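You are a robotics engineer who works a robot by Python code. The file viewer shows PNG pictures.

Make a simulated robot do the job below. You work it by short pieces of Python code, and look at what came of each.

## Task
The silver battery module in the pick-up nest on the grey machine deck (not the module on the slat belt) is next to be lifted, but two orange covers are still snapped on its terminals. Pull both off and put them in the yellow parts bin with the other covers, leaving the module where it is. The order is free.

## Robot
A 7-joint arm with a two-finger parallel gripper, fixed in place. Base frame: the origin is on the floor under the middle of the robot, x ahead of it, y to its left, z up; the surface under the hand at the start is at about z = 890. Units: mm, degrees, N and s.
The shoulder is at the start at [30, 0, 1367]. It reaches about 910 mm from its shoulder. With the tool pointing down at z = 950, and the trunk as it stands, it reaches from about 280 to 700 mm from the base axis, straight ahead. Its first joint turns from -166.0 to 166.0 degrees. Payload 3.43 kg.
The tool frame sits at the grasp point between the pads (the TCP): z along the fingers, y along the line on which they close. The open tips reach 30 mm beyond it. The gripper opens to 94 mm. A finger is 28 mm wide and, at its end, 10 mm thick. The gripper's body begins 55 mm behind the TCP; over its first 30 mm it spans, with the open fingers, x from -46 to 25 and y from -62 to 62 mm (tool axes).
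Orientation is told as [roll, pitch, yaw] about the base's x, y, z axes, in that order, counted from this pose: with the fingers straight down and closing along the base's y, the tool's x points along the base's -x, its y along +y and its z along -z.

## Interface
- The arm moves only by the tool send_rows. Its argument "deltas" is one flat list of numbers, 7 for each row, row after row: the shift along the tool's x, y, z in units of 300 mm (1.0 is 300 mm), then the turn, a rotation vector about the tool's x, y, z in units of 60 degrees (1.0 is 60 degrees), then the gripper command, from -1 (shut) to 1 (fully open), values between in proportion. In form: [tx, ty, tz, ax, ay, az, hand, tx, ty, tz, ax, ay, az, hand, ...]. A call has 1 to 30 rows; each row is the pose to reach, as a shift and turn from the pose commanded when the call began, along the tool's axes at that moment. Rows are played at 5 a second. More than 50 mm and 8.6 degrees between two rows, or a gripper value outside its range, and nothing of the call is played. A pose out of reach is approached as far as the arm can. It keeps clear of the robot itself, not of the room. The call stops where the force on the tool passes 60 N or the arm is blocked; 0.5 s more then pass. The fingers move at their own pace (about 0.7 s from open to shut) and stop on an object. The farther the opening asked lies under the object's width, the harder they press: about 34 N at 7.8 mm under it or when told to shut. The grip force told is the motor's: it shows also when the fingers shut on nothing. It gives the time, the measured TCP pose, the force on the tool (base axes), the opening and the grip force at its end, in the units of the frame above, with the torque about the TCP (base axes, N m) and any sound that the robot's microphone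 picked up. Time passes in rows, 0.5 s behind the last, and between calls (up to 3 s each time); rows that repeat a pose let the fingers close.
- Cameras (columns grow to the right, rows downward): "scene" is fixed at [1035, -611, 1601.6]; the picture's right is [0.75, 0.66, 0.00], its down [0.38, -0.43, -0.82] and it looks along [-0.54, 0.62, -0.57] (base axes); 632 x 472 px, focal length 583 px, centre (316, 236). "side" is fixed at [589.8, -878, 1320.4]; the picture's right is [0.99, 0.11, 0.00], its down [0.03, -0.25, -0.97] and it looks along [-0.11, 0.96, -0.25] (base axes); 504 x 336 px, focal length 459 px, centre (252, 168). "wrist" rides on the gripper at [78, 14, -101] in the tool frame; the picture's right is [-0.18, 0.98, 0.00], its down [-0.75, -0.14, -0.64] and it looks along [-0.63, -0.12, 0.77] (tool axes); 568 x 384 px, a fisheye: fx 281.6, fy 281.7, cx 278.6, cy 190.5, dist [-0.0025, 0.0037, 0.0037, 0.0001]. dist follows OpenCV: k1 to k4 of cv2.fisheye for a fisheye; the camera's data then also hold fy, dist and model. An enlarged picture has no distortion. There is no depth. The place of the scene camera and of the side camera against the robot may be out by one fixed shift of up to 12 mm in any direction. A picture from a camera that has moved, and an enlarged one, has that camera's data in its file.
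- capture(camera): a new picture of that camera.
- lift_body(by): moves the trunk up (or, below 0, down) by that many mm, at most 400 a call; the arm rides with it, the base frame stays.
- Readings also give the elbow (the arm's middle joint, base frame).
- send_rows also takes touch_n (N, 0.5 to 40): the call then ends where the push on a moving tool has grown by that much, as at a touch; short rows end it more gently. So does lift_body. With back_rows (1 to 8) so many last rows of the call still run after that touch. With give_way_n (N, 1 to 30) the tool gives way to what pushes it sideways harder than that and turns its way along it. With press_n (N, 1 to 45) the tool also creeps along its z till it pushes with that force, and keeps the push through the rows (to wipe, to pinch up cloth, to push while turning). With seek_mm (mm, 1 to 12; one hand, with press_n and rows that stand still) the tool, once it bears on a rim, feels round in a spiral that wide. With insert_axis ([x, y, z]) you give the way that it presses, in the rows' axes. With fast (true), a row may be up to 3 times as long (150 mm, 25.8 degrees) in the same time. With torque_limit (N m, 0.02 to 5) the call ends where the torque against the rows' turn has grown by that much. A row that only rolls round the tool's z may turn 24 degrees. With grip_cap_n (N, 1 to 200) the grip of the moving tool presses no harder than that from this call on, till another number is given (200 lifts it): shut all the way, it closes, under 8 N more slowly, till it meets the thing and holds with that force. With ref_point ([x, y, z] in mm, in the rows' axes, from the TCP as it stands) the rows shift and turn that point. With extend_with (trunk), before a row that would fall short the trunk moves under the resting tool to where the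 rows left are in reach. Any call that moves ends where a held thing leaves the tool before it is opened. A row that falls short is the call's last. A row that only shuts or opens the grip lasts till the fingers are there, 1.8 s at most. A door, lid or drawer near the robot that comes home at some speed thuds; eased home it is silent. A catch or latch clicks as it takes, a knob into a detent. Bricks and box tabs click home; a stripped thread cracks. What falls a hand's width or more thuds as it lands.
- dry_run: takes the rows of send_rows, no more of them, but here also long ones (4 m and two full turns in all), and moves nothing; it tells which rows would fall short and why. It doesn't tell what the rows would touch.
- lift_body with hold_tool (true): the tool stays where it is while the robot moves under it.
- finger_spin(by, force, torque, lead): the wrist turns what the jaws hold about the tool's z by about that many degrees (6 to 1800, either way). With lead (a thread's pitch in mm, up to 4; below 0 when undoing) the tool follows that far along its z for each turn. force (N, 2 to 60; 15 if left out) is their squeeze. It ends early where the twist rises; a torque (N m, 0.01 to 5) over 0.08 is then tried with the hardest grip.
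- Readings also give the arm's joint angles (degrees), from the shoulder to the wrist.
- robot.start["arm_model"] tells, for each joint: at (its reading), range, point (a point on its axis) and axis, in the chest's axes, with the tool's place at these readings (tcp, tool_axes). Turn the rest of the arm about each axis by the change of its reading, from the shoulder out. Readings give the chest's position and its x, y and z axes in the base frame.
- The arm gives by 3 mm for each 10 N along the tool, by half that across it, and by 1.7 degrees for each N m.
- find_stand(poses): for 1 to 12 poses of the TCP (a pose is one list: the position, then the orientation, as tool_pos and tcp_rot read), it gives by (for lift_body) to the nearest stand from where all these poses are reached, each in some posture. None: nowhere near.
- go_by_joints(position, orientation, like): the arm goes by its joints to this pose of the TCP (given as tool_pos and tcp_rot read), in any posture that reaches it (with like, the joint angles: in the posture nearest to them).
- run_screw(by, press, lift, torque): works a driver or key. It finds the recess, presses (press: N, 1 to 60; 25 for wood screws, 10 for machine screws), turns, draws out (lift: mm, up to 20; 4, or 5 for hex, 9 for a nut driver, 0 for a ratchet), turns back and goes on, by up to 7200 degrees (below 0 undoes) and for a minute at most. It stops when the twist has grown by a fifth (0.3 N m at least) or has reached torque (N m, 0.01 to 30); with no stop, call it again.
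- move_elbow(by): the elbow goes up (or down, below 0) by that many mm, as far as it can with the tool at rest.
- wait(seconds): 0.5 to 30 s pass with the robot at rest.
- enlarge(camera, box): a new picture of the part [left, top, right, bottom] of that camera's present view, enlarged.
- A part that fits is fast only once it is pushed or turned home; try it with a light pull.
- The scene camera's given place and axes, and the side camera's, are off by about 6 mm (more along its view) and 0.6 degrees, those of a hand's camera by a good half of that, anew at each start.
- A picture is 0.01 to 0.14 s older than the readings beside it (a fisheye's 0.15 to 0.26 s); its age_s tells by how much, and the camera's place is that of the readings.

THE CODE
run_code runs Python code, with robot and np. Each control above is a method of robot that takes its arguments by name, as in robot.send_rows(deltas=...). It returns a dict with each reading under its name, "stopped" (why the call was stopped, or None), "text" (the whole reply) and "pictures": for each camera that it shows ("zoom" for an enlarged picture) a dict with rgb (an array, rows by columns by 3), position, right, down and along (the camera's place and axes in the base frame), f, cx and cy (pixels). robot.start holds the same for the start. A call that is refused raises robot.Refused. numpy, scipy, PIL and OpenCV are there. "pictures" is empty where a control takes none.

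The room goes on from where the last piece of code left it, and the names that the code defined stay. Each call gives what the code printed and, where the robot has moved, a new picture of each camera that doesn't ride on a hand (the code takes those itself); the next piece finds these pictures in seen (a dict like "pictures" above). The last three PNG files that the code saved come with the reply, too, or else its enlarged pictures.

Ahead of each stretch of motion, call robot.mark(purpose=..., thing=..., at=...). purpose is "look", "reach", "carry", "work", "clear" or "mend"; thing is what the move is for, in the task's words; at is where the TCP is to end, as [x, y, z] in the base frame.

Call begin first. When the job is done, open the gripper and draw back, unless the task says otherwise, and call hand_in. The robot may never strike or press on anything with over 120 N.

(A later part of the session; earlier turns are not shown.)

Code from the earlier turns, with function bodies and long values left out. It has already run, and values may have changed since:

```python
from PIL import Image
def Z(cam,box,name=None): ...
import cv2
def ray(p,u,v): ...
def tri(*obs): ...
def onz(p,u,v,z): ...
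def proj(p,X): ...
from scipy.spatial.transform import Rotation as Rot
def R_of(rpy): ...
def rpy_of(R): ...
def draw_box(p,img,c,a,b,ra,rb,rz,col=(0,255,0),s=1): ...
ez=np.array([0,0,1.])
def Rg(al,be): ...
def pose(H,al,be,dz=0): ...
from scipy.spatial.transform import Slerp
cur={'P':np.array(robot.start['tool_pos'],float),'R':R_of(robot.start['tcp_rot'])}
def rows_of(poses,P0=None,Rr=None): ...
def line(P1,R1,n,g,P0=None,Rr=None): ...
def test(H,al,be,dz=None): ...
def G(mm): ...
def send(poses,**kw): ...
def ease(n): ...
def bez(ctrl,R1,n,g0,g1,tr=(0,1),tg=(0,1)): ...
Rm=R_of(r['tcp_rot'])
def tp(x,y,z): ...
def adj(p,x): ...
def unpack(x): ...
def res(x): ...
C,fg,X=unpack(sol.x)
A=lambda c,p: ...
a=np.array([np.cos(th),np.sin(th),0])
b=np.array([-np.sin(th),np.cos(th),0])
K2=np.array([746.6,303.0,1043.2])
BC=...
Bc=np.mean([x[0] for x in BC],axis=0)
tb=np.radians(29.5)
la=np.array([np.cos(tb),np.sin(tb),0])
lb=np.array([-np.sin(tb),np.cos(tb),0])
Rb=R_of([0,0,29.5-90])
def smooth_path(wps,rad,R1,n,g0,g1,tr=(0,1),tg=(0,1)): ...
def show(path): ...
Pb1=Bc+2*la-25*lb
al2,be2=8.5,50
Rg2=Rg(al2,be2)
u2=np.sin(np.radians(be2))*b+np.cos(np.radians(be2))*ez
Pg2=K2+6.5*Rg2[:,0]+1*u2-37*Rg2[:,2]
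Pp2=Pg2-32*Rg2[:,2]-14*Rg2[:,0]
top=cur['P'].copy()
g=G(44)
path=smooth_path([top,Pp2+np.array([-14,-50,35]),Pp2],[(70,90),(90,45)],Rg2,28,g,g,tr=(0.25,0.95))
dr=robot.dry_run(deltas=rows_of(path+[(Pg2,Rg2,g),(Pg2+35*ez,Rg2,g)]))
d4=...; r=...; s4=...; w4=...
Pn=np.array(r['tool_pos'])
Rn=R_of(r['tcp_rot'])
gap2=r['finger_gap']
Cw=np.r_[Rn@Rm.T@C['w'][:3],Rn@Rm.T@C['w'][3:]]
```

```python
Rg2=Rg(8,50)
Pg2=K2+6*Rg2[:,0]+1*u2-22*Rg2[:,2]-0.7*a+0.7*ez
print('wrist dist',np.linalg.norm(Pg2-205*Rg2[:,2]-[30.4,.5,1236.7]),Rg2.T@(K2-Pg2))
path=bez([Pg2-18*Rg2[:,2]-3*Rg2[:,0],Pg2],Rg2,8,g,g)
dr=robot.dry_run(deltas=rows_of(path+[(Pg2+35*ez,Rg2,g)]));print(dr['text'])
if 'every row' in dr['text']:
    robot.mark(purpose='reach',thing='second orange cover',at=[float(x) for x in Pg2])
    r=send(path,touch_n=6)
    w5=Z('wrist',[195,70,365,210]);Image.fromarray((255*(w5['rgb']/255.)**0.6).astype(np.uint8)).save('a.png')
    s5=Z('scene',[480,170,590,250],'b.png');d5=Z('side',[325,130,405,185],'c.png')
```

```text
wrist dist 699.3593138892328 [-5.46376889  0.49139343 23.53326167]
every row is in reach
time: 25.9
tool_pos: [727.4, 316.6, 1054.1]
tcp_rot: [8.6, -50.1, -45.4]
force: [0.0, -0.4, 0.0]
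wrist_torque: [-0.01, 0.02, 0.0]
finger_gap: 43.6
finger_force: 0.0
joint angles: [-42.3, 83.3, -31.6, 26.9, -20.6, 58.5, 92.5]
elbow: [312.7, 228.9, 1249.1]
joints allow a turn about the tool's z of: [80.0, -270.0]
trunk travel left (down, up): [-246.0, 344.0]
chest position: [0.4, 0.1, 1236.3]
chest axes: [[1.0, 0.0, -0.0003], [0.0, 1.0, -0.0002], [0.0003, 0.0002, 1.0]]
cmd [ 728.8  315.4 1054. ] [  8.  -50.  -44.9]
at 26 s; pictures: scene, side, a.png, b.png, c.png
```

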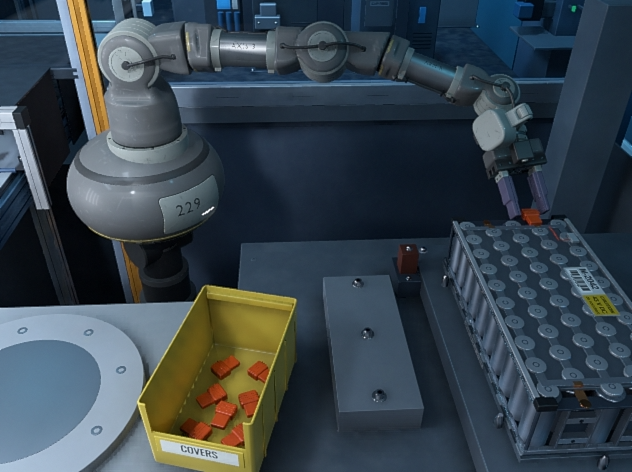

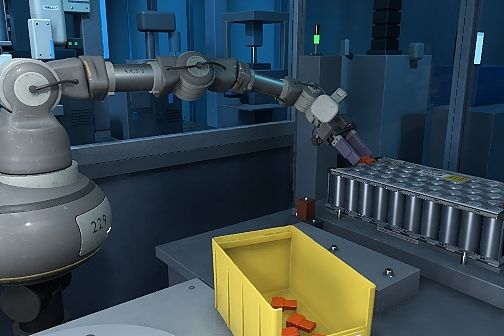

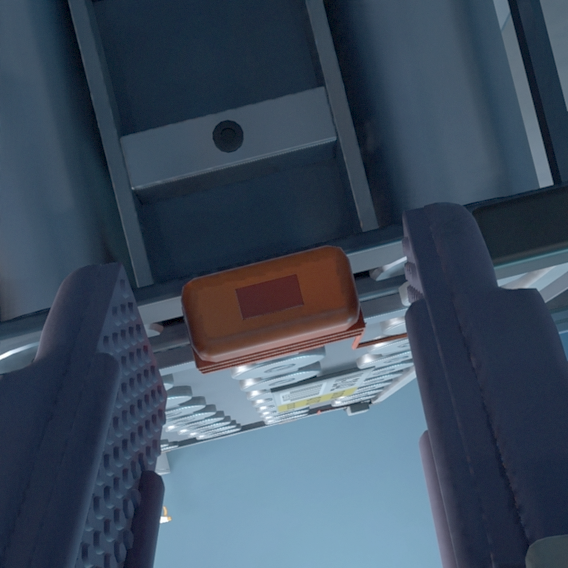

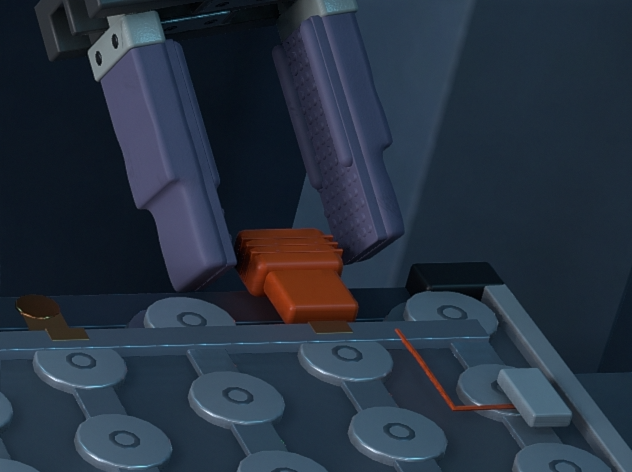

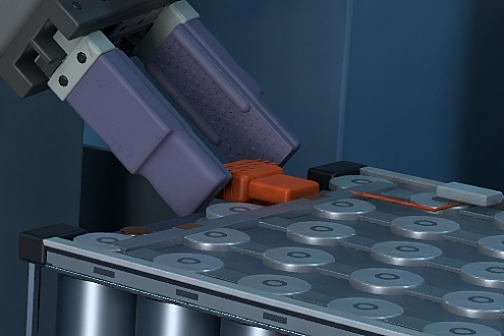

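```python
r=send([(cur['P'],cur['R'],-1)])
w5=Z('wrist',[195,70,365,210]);Image.fromarray((255*(w5['rgb']/255.)**0.6).astype(np.uint8)).save('a.png')
s5=Z('scene',[480,170,590,250],'b.png');d5=Z('side',[325,130,405,185],'c.png')
```

```text
time: 27.4
tool_pos: [726.1, 314.4, 1053.8]
tcp_rot: [8.0, -50.0, -45.3]
force: [0.8, 1.4, 0.7]
mean force: [-0.39, -0.06, -0.06]
wrist_torque: [-0.08, 0.12, -0.06]
finger_gap: 28.2
finger_force: 33.3
joint angles: [-42.0, 83.6, -31.5, 26.1, -20.5, 59.3, 92.2]
elbow: [311.7, 230.7, 1247.3]
joints allow a turn about the tool's z of: [80.0, -270.0]
trunk travel left (down, up): [-246.0, 344.0]
chest position: [0.6, 0.3, 1236.3]
chest axes: [[1.0, 0.0, -0.0005], [0.0, 1.0, -0.0003], [0.0005, 0.0003, 1.0]]
cmd [ 728.8  315.4 1054. ] [  8.  -50.  -44.9]
at 27 s; pictures: scene, side, a.png, b.png, c.png
```

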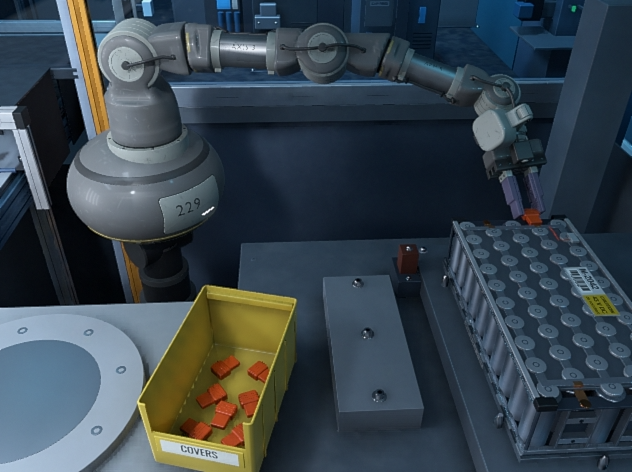

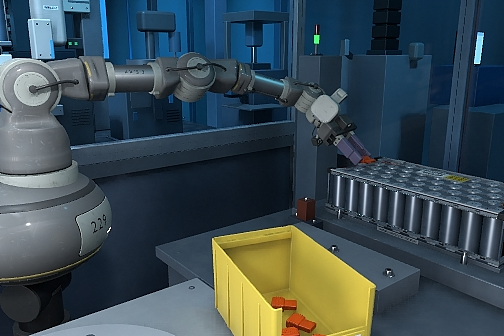

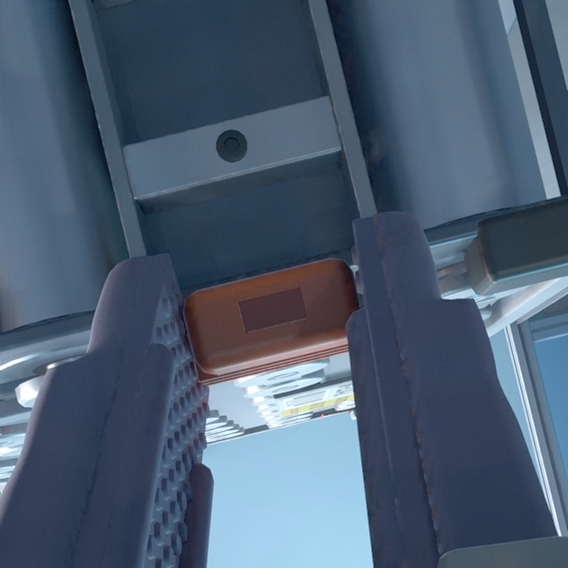

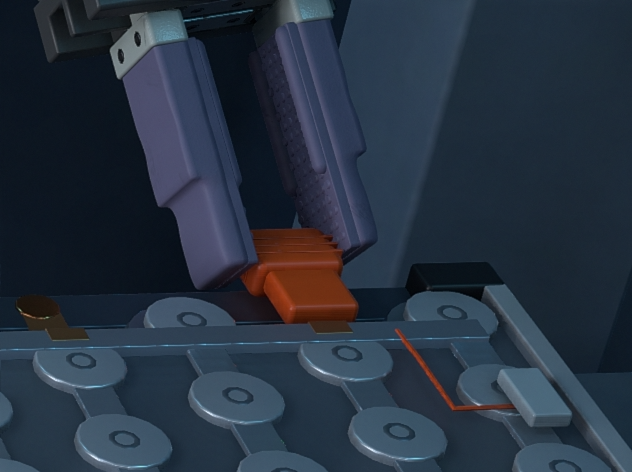

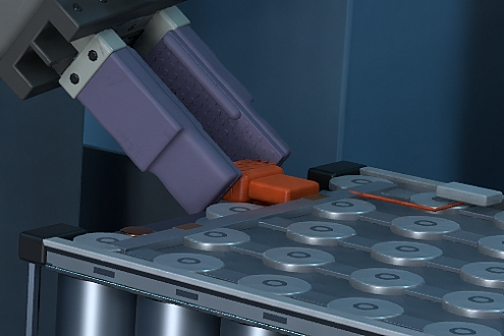

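```python
Pu=cur['P']+35*ez-2*a
robot.mark(purpose='work',thing='second orange cover',at=[float(x) for x in Pu])
r=send(line(Pu,cur['R'],8,-1),touch_n=35)
w5=Z('wrist',[185,40,375,210]);Image.fromarray((255*(w5['rgb']/255.)**0.6).astype(np.uint8)).save('a.png')
s5=Z('scene',[480,165,590,245],'b.png');d5=Z('side',[325,125,405,180],'c.png')
```

```text
time: 29.6
tool_pos: [726.1, 314.0, 1089.1]
tcp_rot: [8.4, -50.0, -45.5]
force: [-0.1, -0.7, 0.3]
wrist_torque: [0.04, 0.01, 0.01]
finger_gap: 27.2
finger_force: 34.3
joint angles: [-43.0, 79.0, -31.5, 30.1, -20.5, 59.0, 90.7]
elbow: [308.8, 231.5, 1275.6]
joints allow a turn about the tool's z of: [90.0, -270.0]
trunk travel left (down, up): [-246.0, 344.0]
chest position: [0.4, 0.1, 1236.3]
chest axes: [[1.0, 0.0, -0.0003], [0.0, 1.0, -0.0002], [0.0003, 0.0002, 1.0]]
heard: pop
cmd [ 727.4  314.  1089. ] [  8.  -50.  -44.9]
at 30 s; pictures: scene, side, a.png, b.png, c.png
```

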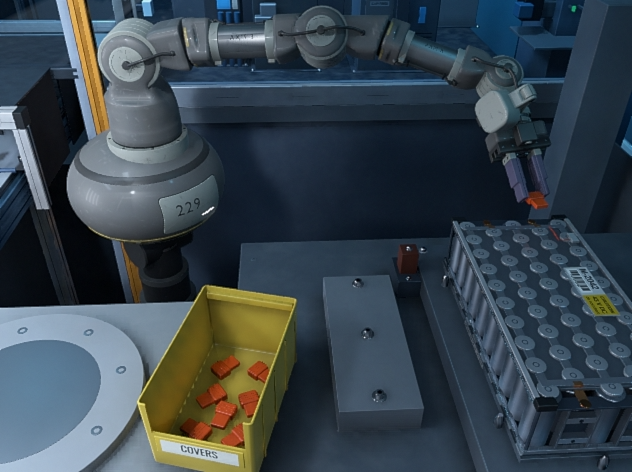

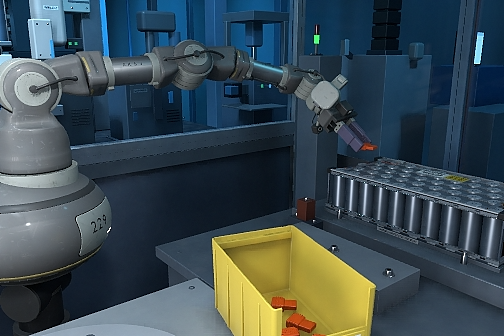

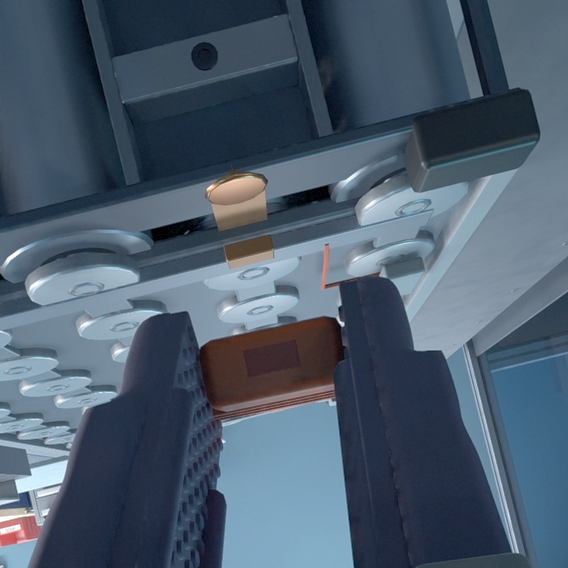

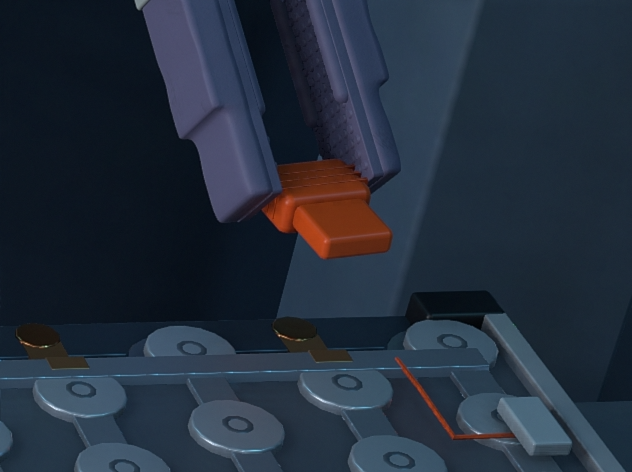

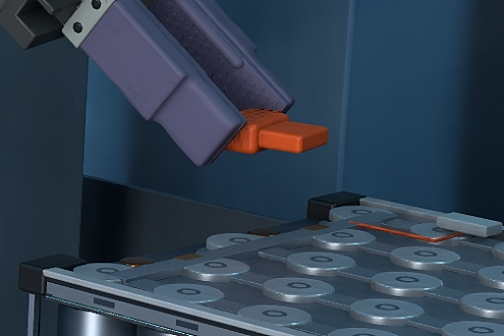

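```python
pb=A('s',Z('scene',[160,325,300,455]))
sc=3;U,V=np.meshgrid(np.arange(-75,75,1/sc),np.arange(120,-120,-1/sc))
Xw=Bc[None,None,:]+U[...,None]*la+V[...,None]*lb;Xw[...,2]=904
dd=Xw-pb['position'];zc=dd@pb['along']
img=cv2.remap(pb['rgb'],(pb['cx']+pb['f']*(dd@pb['right'])/zc).astype(np.float32),(pb['cy']+pb['f']*(dd@pb['down'])/zc).astype(np.float32),cv2.INTER_LINEAR)
for k in range(-60,61,20): cv2.line(img,((k+75)*sc,0),((k+75)*sc,720),(255,255,255) if k==0 else (120,120,120),1)
for k in range(-100,101,20): cv2.line(img,(0,(120-k)*sc),(450,(120-k)*sc),(255,255,255) if k==0 else (120,120,120),1)
Image.fromarray(img).save('a.png')
Pn=np.array(r['tool_pos']);Rn=R_of(r['tcp_rot'])
t=tri((A('s',s5),329,258),(A('d',d5),299,153));print(t,Rn.T@(t[0]-Pn))
```

```text
(array([ 764.7,  277.9, 1067.5]), [0.1, 0.1]) [-17.39483625  -5.73253953  54.07668317]
at 30 s; pictures: a.png
```

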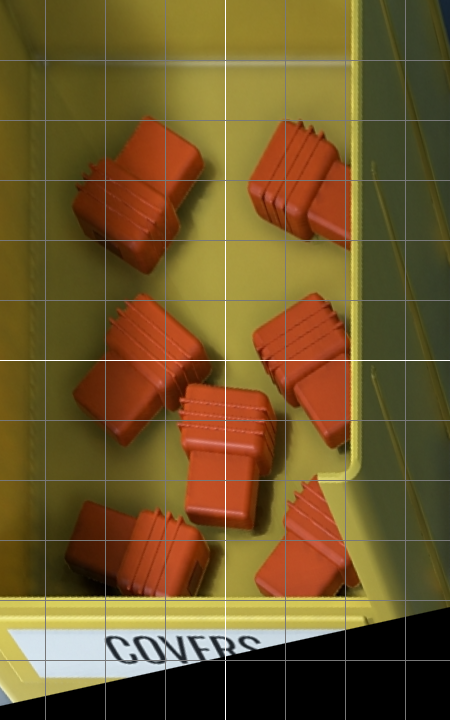

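```python
Pb2=Bc-0.5*la+26*lb;Pb2[2]=953
top=Pb2.copy();top[2]=1130
path=smooth_path([cur['P']+np.array([-30,-45,35]),top,Pb2],[(45,60),(85,70)],Rb,28,-1,-1,tr=(0.08,0.72))
show(path);print('max wrist dist',max(np.linalg.norm(P-205*R[:,2]-[30.4,.5,1236.7]) for P,R,_ in path))
dr=robot.dry_run(deltas=rows_of(path));print(dr['text'])
if 'every row' in dr['text']:
    robot.mark(purpose='carry',thing='second orange cover',at=[float(x) for x in Pb2])
    r=send(path)
    Wb=robot.capture(camera='wrist')['pictures']['wrist'];Image.fromarray(Wb['rgb']).save('a.png')
    Z('scene',[130,250,330,460],'b.png');Z('side',[200,200,390,336],'c.png')
```

```text
[ 726.  312. 1090.] bin 421 424 [  8. -50. -45.] step 3
[ 722.  306. 1095.] bin 415 421 [  8. -50. -45.] step 8
[ 716.  297. 1102.] bin 405 416 [  8. -50. -45.] step 13
[ 709.  284. 1110.] bin 392 408 [  8. -50. -45.] step 17
[ 700.  266. 1117.] bin 375 397 [  8. -50. -45.] step 21
[ 691.  243. 1122.] bin 356 381 [  8. -47. -46.] step 25
[ 683.  217. 1125.] bin 336 362 [  8. -44. -47.] step 28
[ 675.  187. 1125.] bin 314 340 [  7. -41. -48.] step 31
[ 666.  154. 1125.] bin 290 317 [  7. -37. -49.] step 33
[ 656.  120. 1126.] bin 265 291 [  7. -33. -50.] step 35
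[ 646.   85. 1126.] bin 239 265 [  6. -29. -51.] step 37
[ 636.   48. 1127.] bin 212 238 [  6. -25. -52.] step 38
[ 625.   10. 1127.] bin 184 211 [  5. -21. -54.] step 39
[ 615.  -28. 1127.] bin 156 183 [  4. -17. -55.] step 39
[ 604.  -66. 1128.] bin 128 155 [  3. -13. -56.] step 39
[ 594. -104. 1128.] bin 101 127 [  2.  -9. -57.] step 39
[ 584. -141. 1129.] bin 74 100 [  1.  -5. -59.] step 38
[ 574. -176. 1128.] bin 47 74 [  0.  -1. -60.] step 37
[ 565. -209. 1120.] bin 23 50 [  0.  -0. -60.] step 35
[ 558. -233. 1098.] bin 6 32 [  0.  -0. -60.] step 33
[ 556. -241. 1068.] bin 0 26 [  0.  -0. -60.] step 31
[ 556. -242. 1040.] bin 0 26 [  0.  -0. -60.] step 28
[ 556. -242. 1015.] bin 0 26 [  0.  -0. -60.] step 25
[ 556. -242.  994.] bin 0 26 [  0.  -0. -60.] step 21
[ 556. -242.  977.] bin 0 26 [  0.  -0. -60.] step 17
[ 556. -242.  964.] bin 0 26 [  0.  -0. -60.] step 13
[ 556. -242.  956.] bin 0 26 [  0.  -0. -60.] step 8
[ 556. -242.  953.] bin 0 26 [  0.  -0. -60.] step 3
max wrist dist 693.4482219242503
every row is in reach
time: 35.6
tool_pos: [552.5, -240.3, 961.4]
tcp_rot: [-0.1, -0.5, -60.8]
force: [-1.6, 3.3, 18.1]
wrist_torque: [-0.22, 0.11, -0.07]
finger_gap: 27.1
finger_force: 34.7
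joint angles: [21.1, 58.4, -5.4, 81.4, 6.6, 40.2, 31.8]
elbow: [336.9, -121.0, 1395.6]
joints allow a turn about the tool's z of: [170.0, -250.0]
trunk travel left (down, up): [-246.0, 344.0]
chest position: [-0.7, 0.2, 1237.1]
chest axes: [[1.0, 0.0001, 0.0012], [-0.0001, 1.0, -0.0008], [-0.0012, 0.0008, 1.0]]
cmd [ 555.6 -241.6  953. ] [  0.   -0.  -60.5]
at 36 s; pictures: scene, side, a.png, b.png, c.png
```

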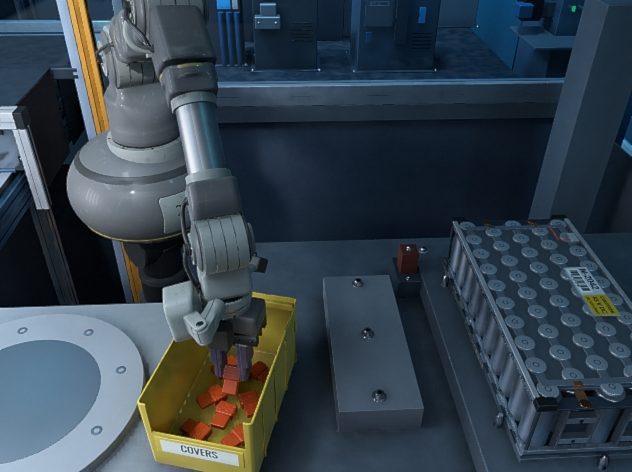

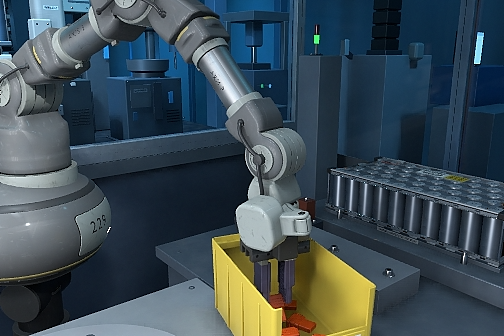

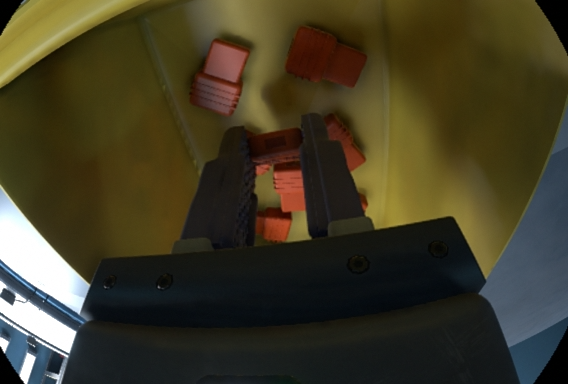

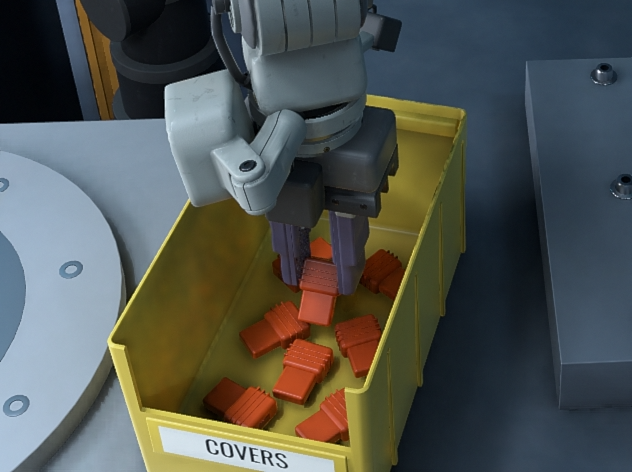

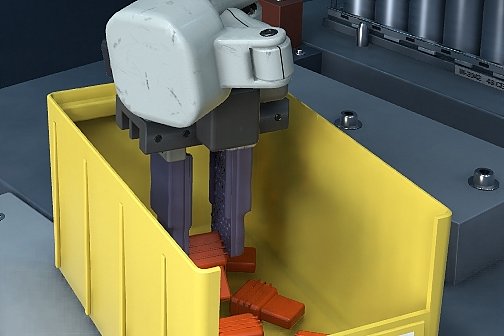

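```python
Pe=cur['P']+11*ez+3*la+8*lb
robot.mark(purpose='mend',thing='second orange cover',at=[float(x) for x in Pe])
r=send([(cur['P']+7*ez,cur['R'],-1),(cur['P']+12*ez+1*lb,cur['R'],-1),(Pe+1*ez,cur['R'],-1)])
if np.linalg.norm(r['force'])<4:
    Pc=cur['P'].copy();Pc[2]=1130
    robot.mark(purpose='clear',thing='second orange cover',at=[float(x) for x in Pc])
    r=send([(cur['P'],cur['R'],G(44))])
    assert r['finger_gap']>38
    r=send(bez([Pc],cur['R'],9,G(44),1,tg=(0.55,1)))
Z('scene',[130,270,330,472],'a.png');fin=Z('scene',[400,180,632,472],'b.png')
Wf=robot.capture(camera='wrist')['pictures']['wrist'];Image.fromarray(Wf['rgb']).save('c.png')
```

```text
time: 36.6
tool_pos: [552.7, -232.3, 964.2]
tcp_rot: [0.0, -0.1, -60.6]
force: [0.0, -0.5, -1.0]
wrist_torque: [-0.01, 0.0, 0.01]
finger_gap: 27.2
finger_force: 34.0
joint angles: [20.7, 57.3, -5.2, 82.8, 6.8, 40.1, 32.0]
elbow: [334.3, -118.1, 1398.4]
joints allow a turn about the tool's z of: [170.0, -250.0]
trunk travel left (down, up): [-246.0, 344.0]
chest position: [0.8, 1.0, 1237.4]
chest axes: [[1.0, -0.0001, -0.0003], [0.0001, 1.0, 0.0], [0.0003, 0.0, 1.0]]
cmd [ 554.3 -233.2  965. ] [  0.   -0.  -60.5]
time: 37.4
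tool_pos: [552.5, -231.9, 964.5]
tcp_rot: [0.0, 0.0, -60.6]
force: [-0.9, -0.6, 0.1]
mean force: [0.24, -0.21, -0.11]
wrist_torque: [0.0, 0.0, 0.0]
finger_gap: 43.8
finger_force: 0.1
joint angles: [20.7, 57.3, -5.2, 82.8, 6.8, 40.2, 32.0]
elbow: [331.7, -118.5, 1402.3]
joints allow a turn about the tool's z of: [170.0, -250.0]
trunk travel left (down, up): [-246.0, 344.0]
chest position: [0.7, 0.9, 1237.4]
chest axes: [[1.0, 0.0, -0.0003], [0.0, 1.0, 0.0001], [0.0003, -0.0001, 1.0]]
cmd [ 554.3 -233.2  965. ] [  0.   -0.  -60.5]
time: 40.2
tool_pos: [551.8, -234.2, 1130.4]
tcp_rot: [0.2, 0.0, -60.8]
force: [0.4, 1.0, 0.0]
wrist_torque: [0.01, 0.02, 0.0]
finger_gap: 93.6
finger_force: 0.1
joint angles: [19.7, 41.4, -7.0, 81.7, 5.8, 57.1, 32.7]
elbow: [283.0, -98.0, 1485.0]
joints allow a turn about the tool's z of: [170.0, -240.0]
trunk travel left (down, up): [-246.0, 344.0]
chest position: [0.7, 0.9, 1237.4]
chest axes: [[1.0, 0.0, -0.0003], [0.0, 1.0, 0.0001], [0.0003, -0.0001, 1.0]]
cmd [ 554.3 -233.2 1130. ] [  0.   -0.  -60.5]
at 40 s; pictures: scene, side, a.png, b.png, c.png
```

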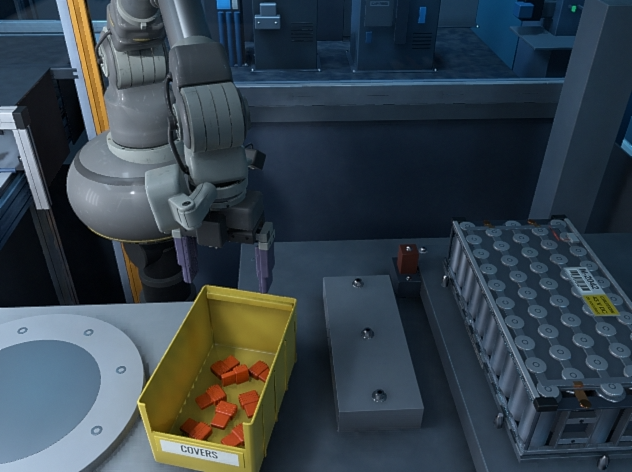

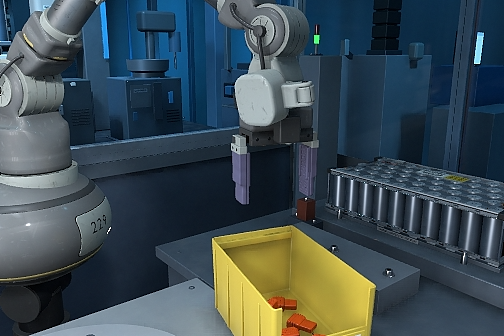

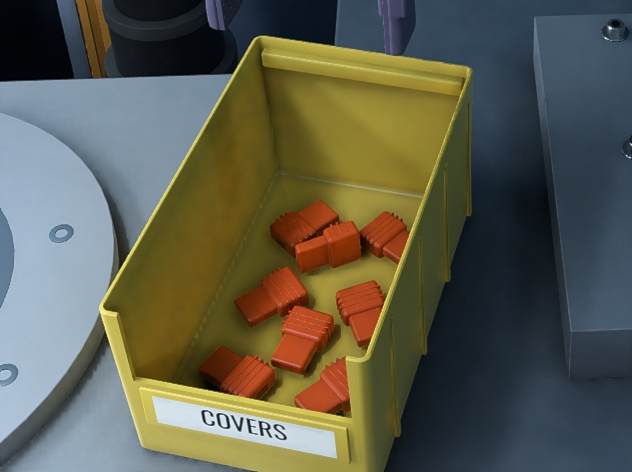

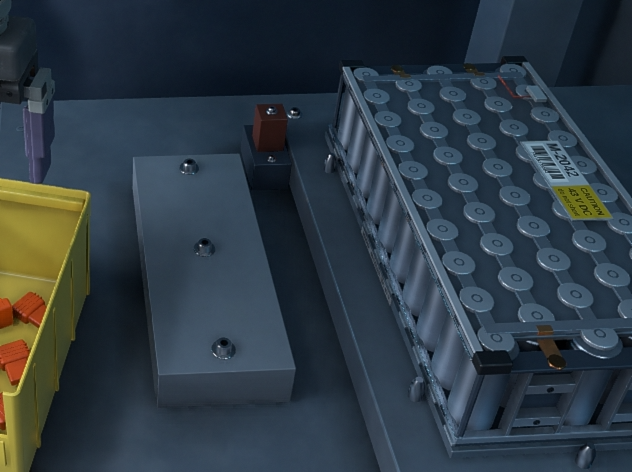

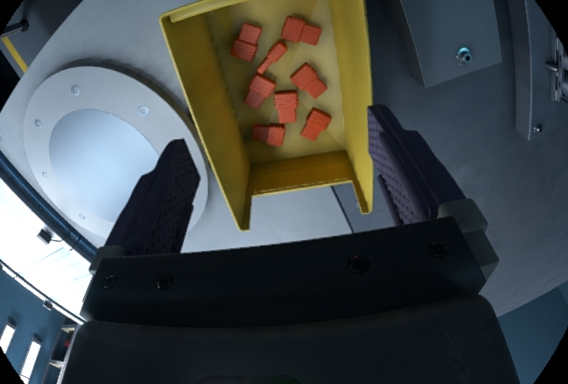

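Request:
hand_in()

```text
Handed in.
```

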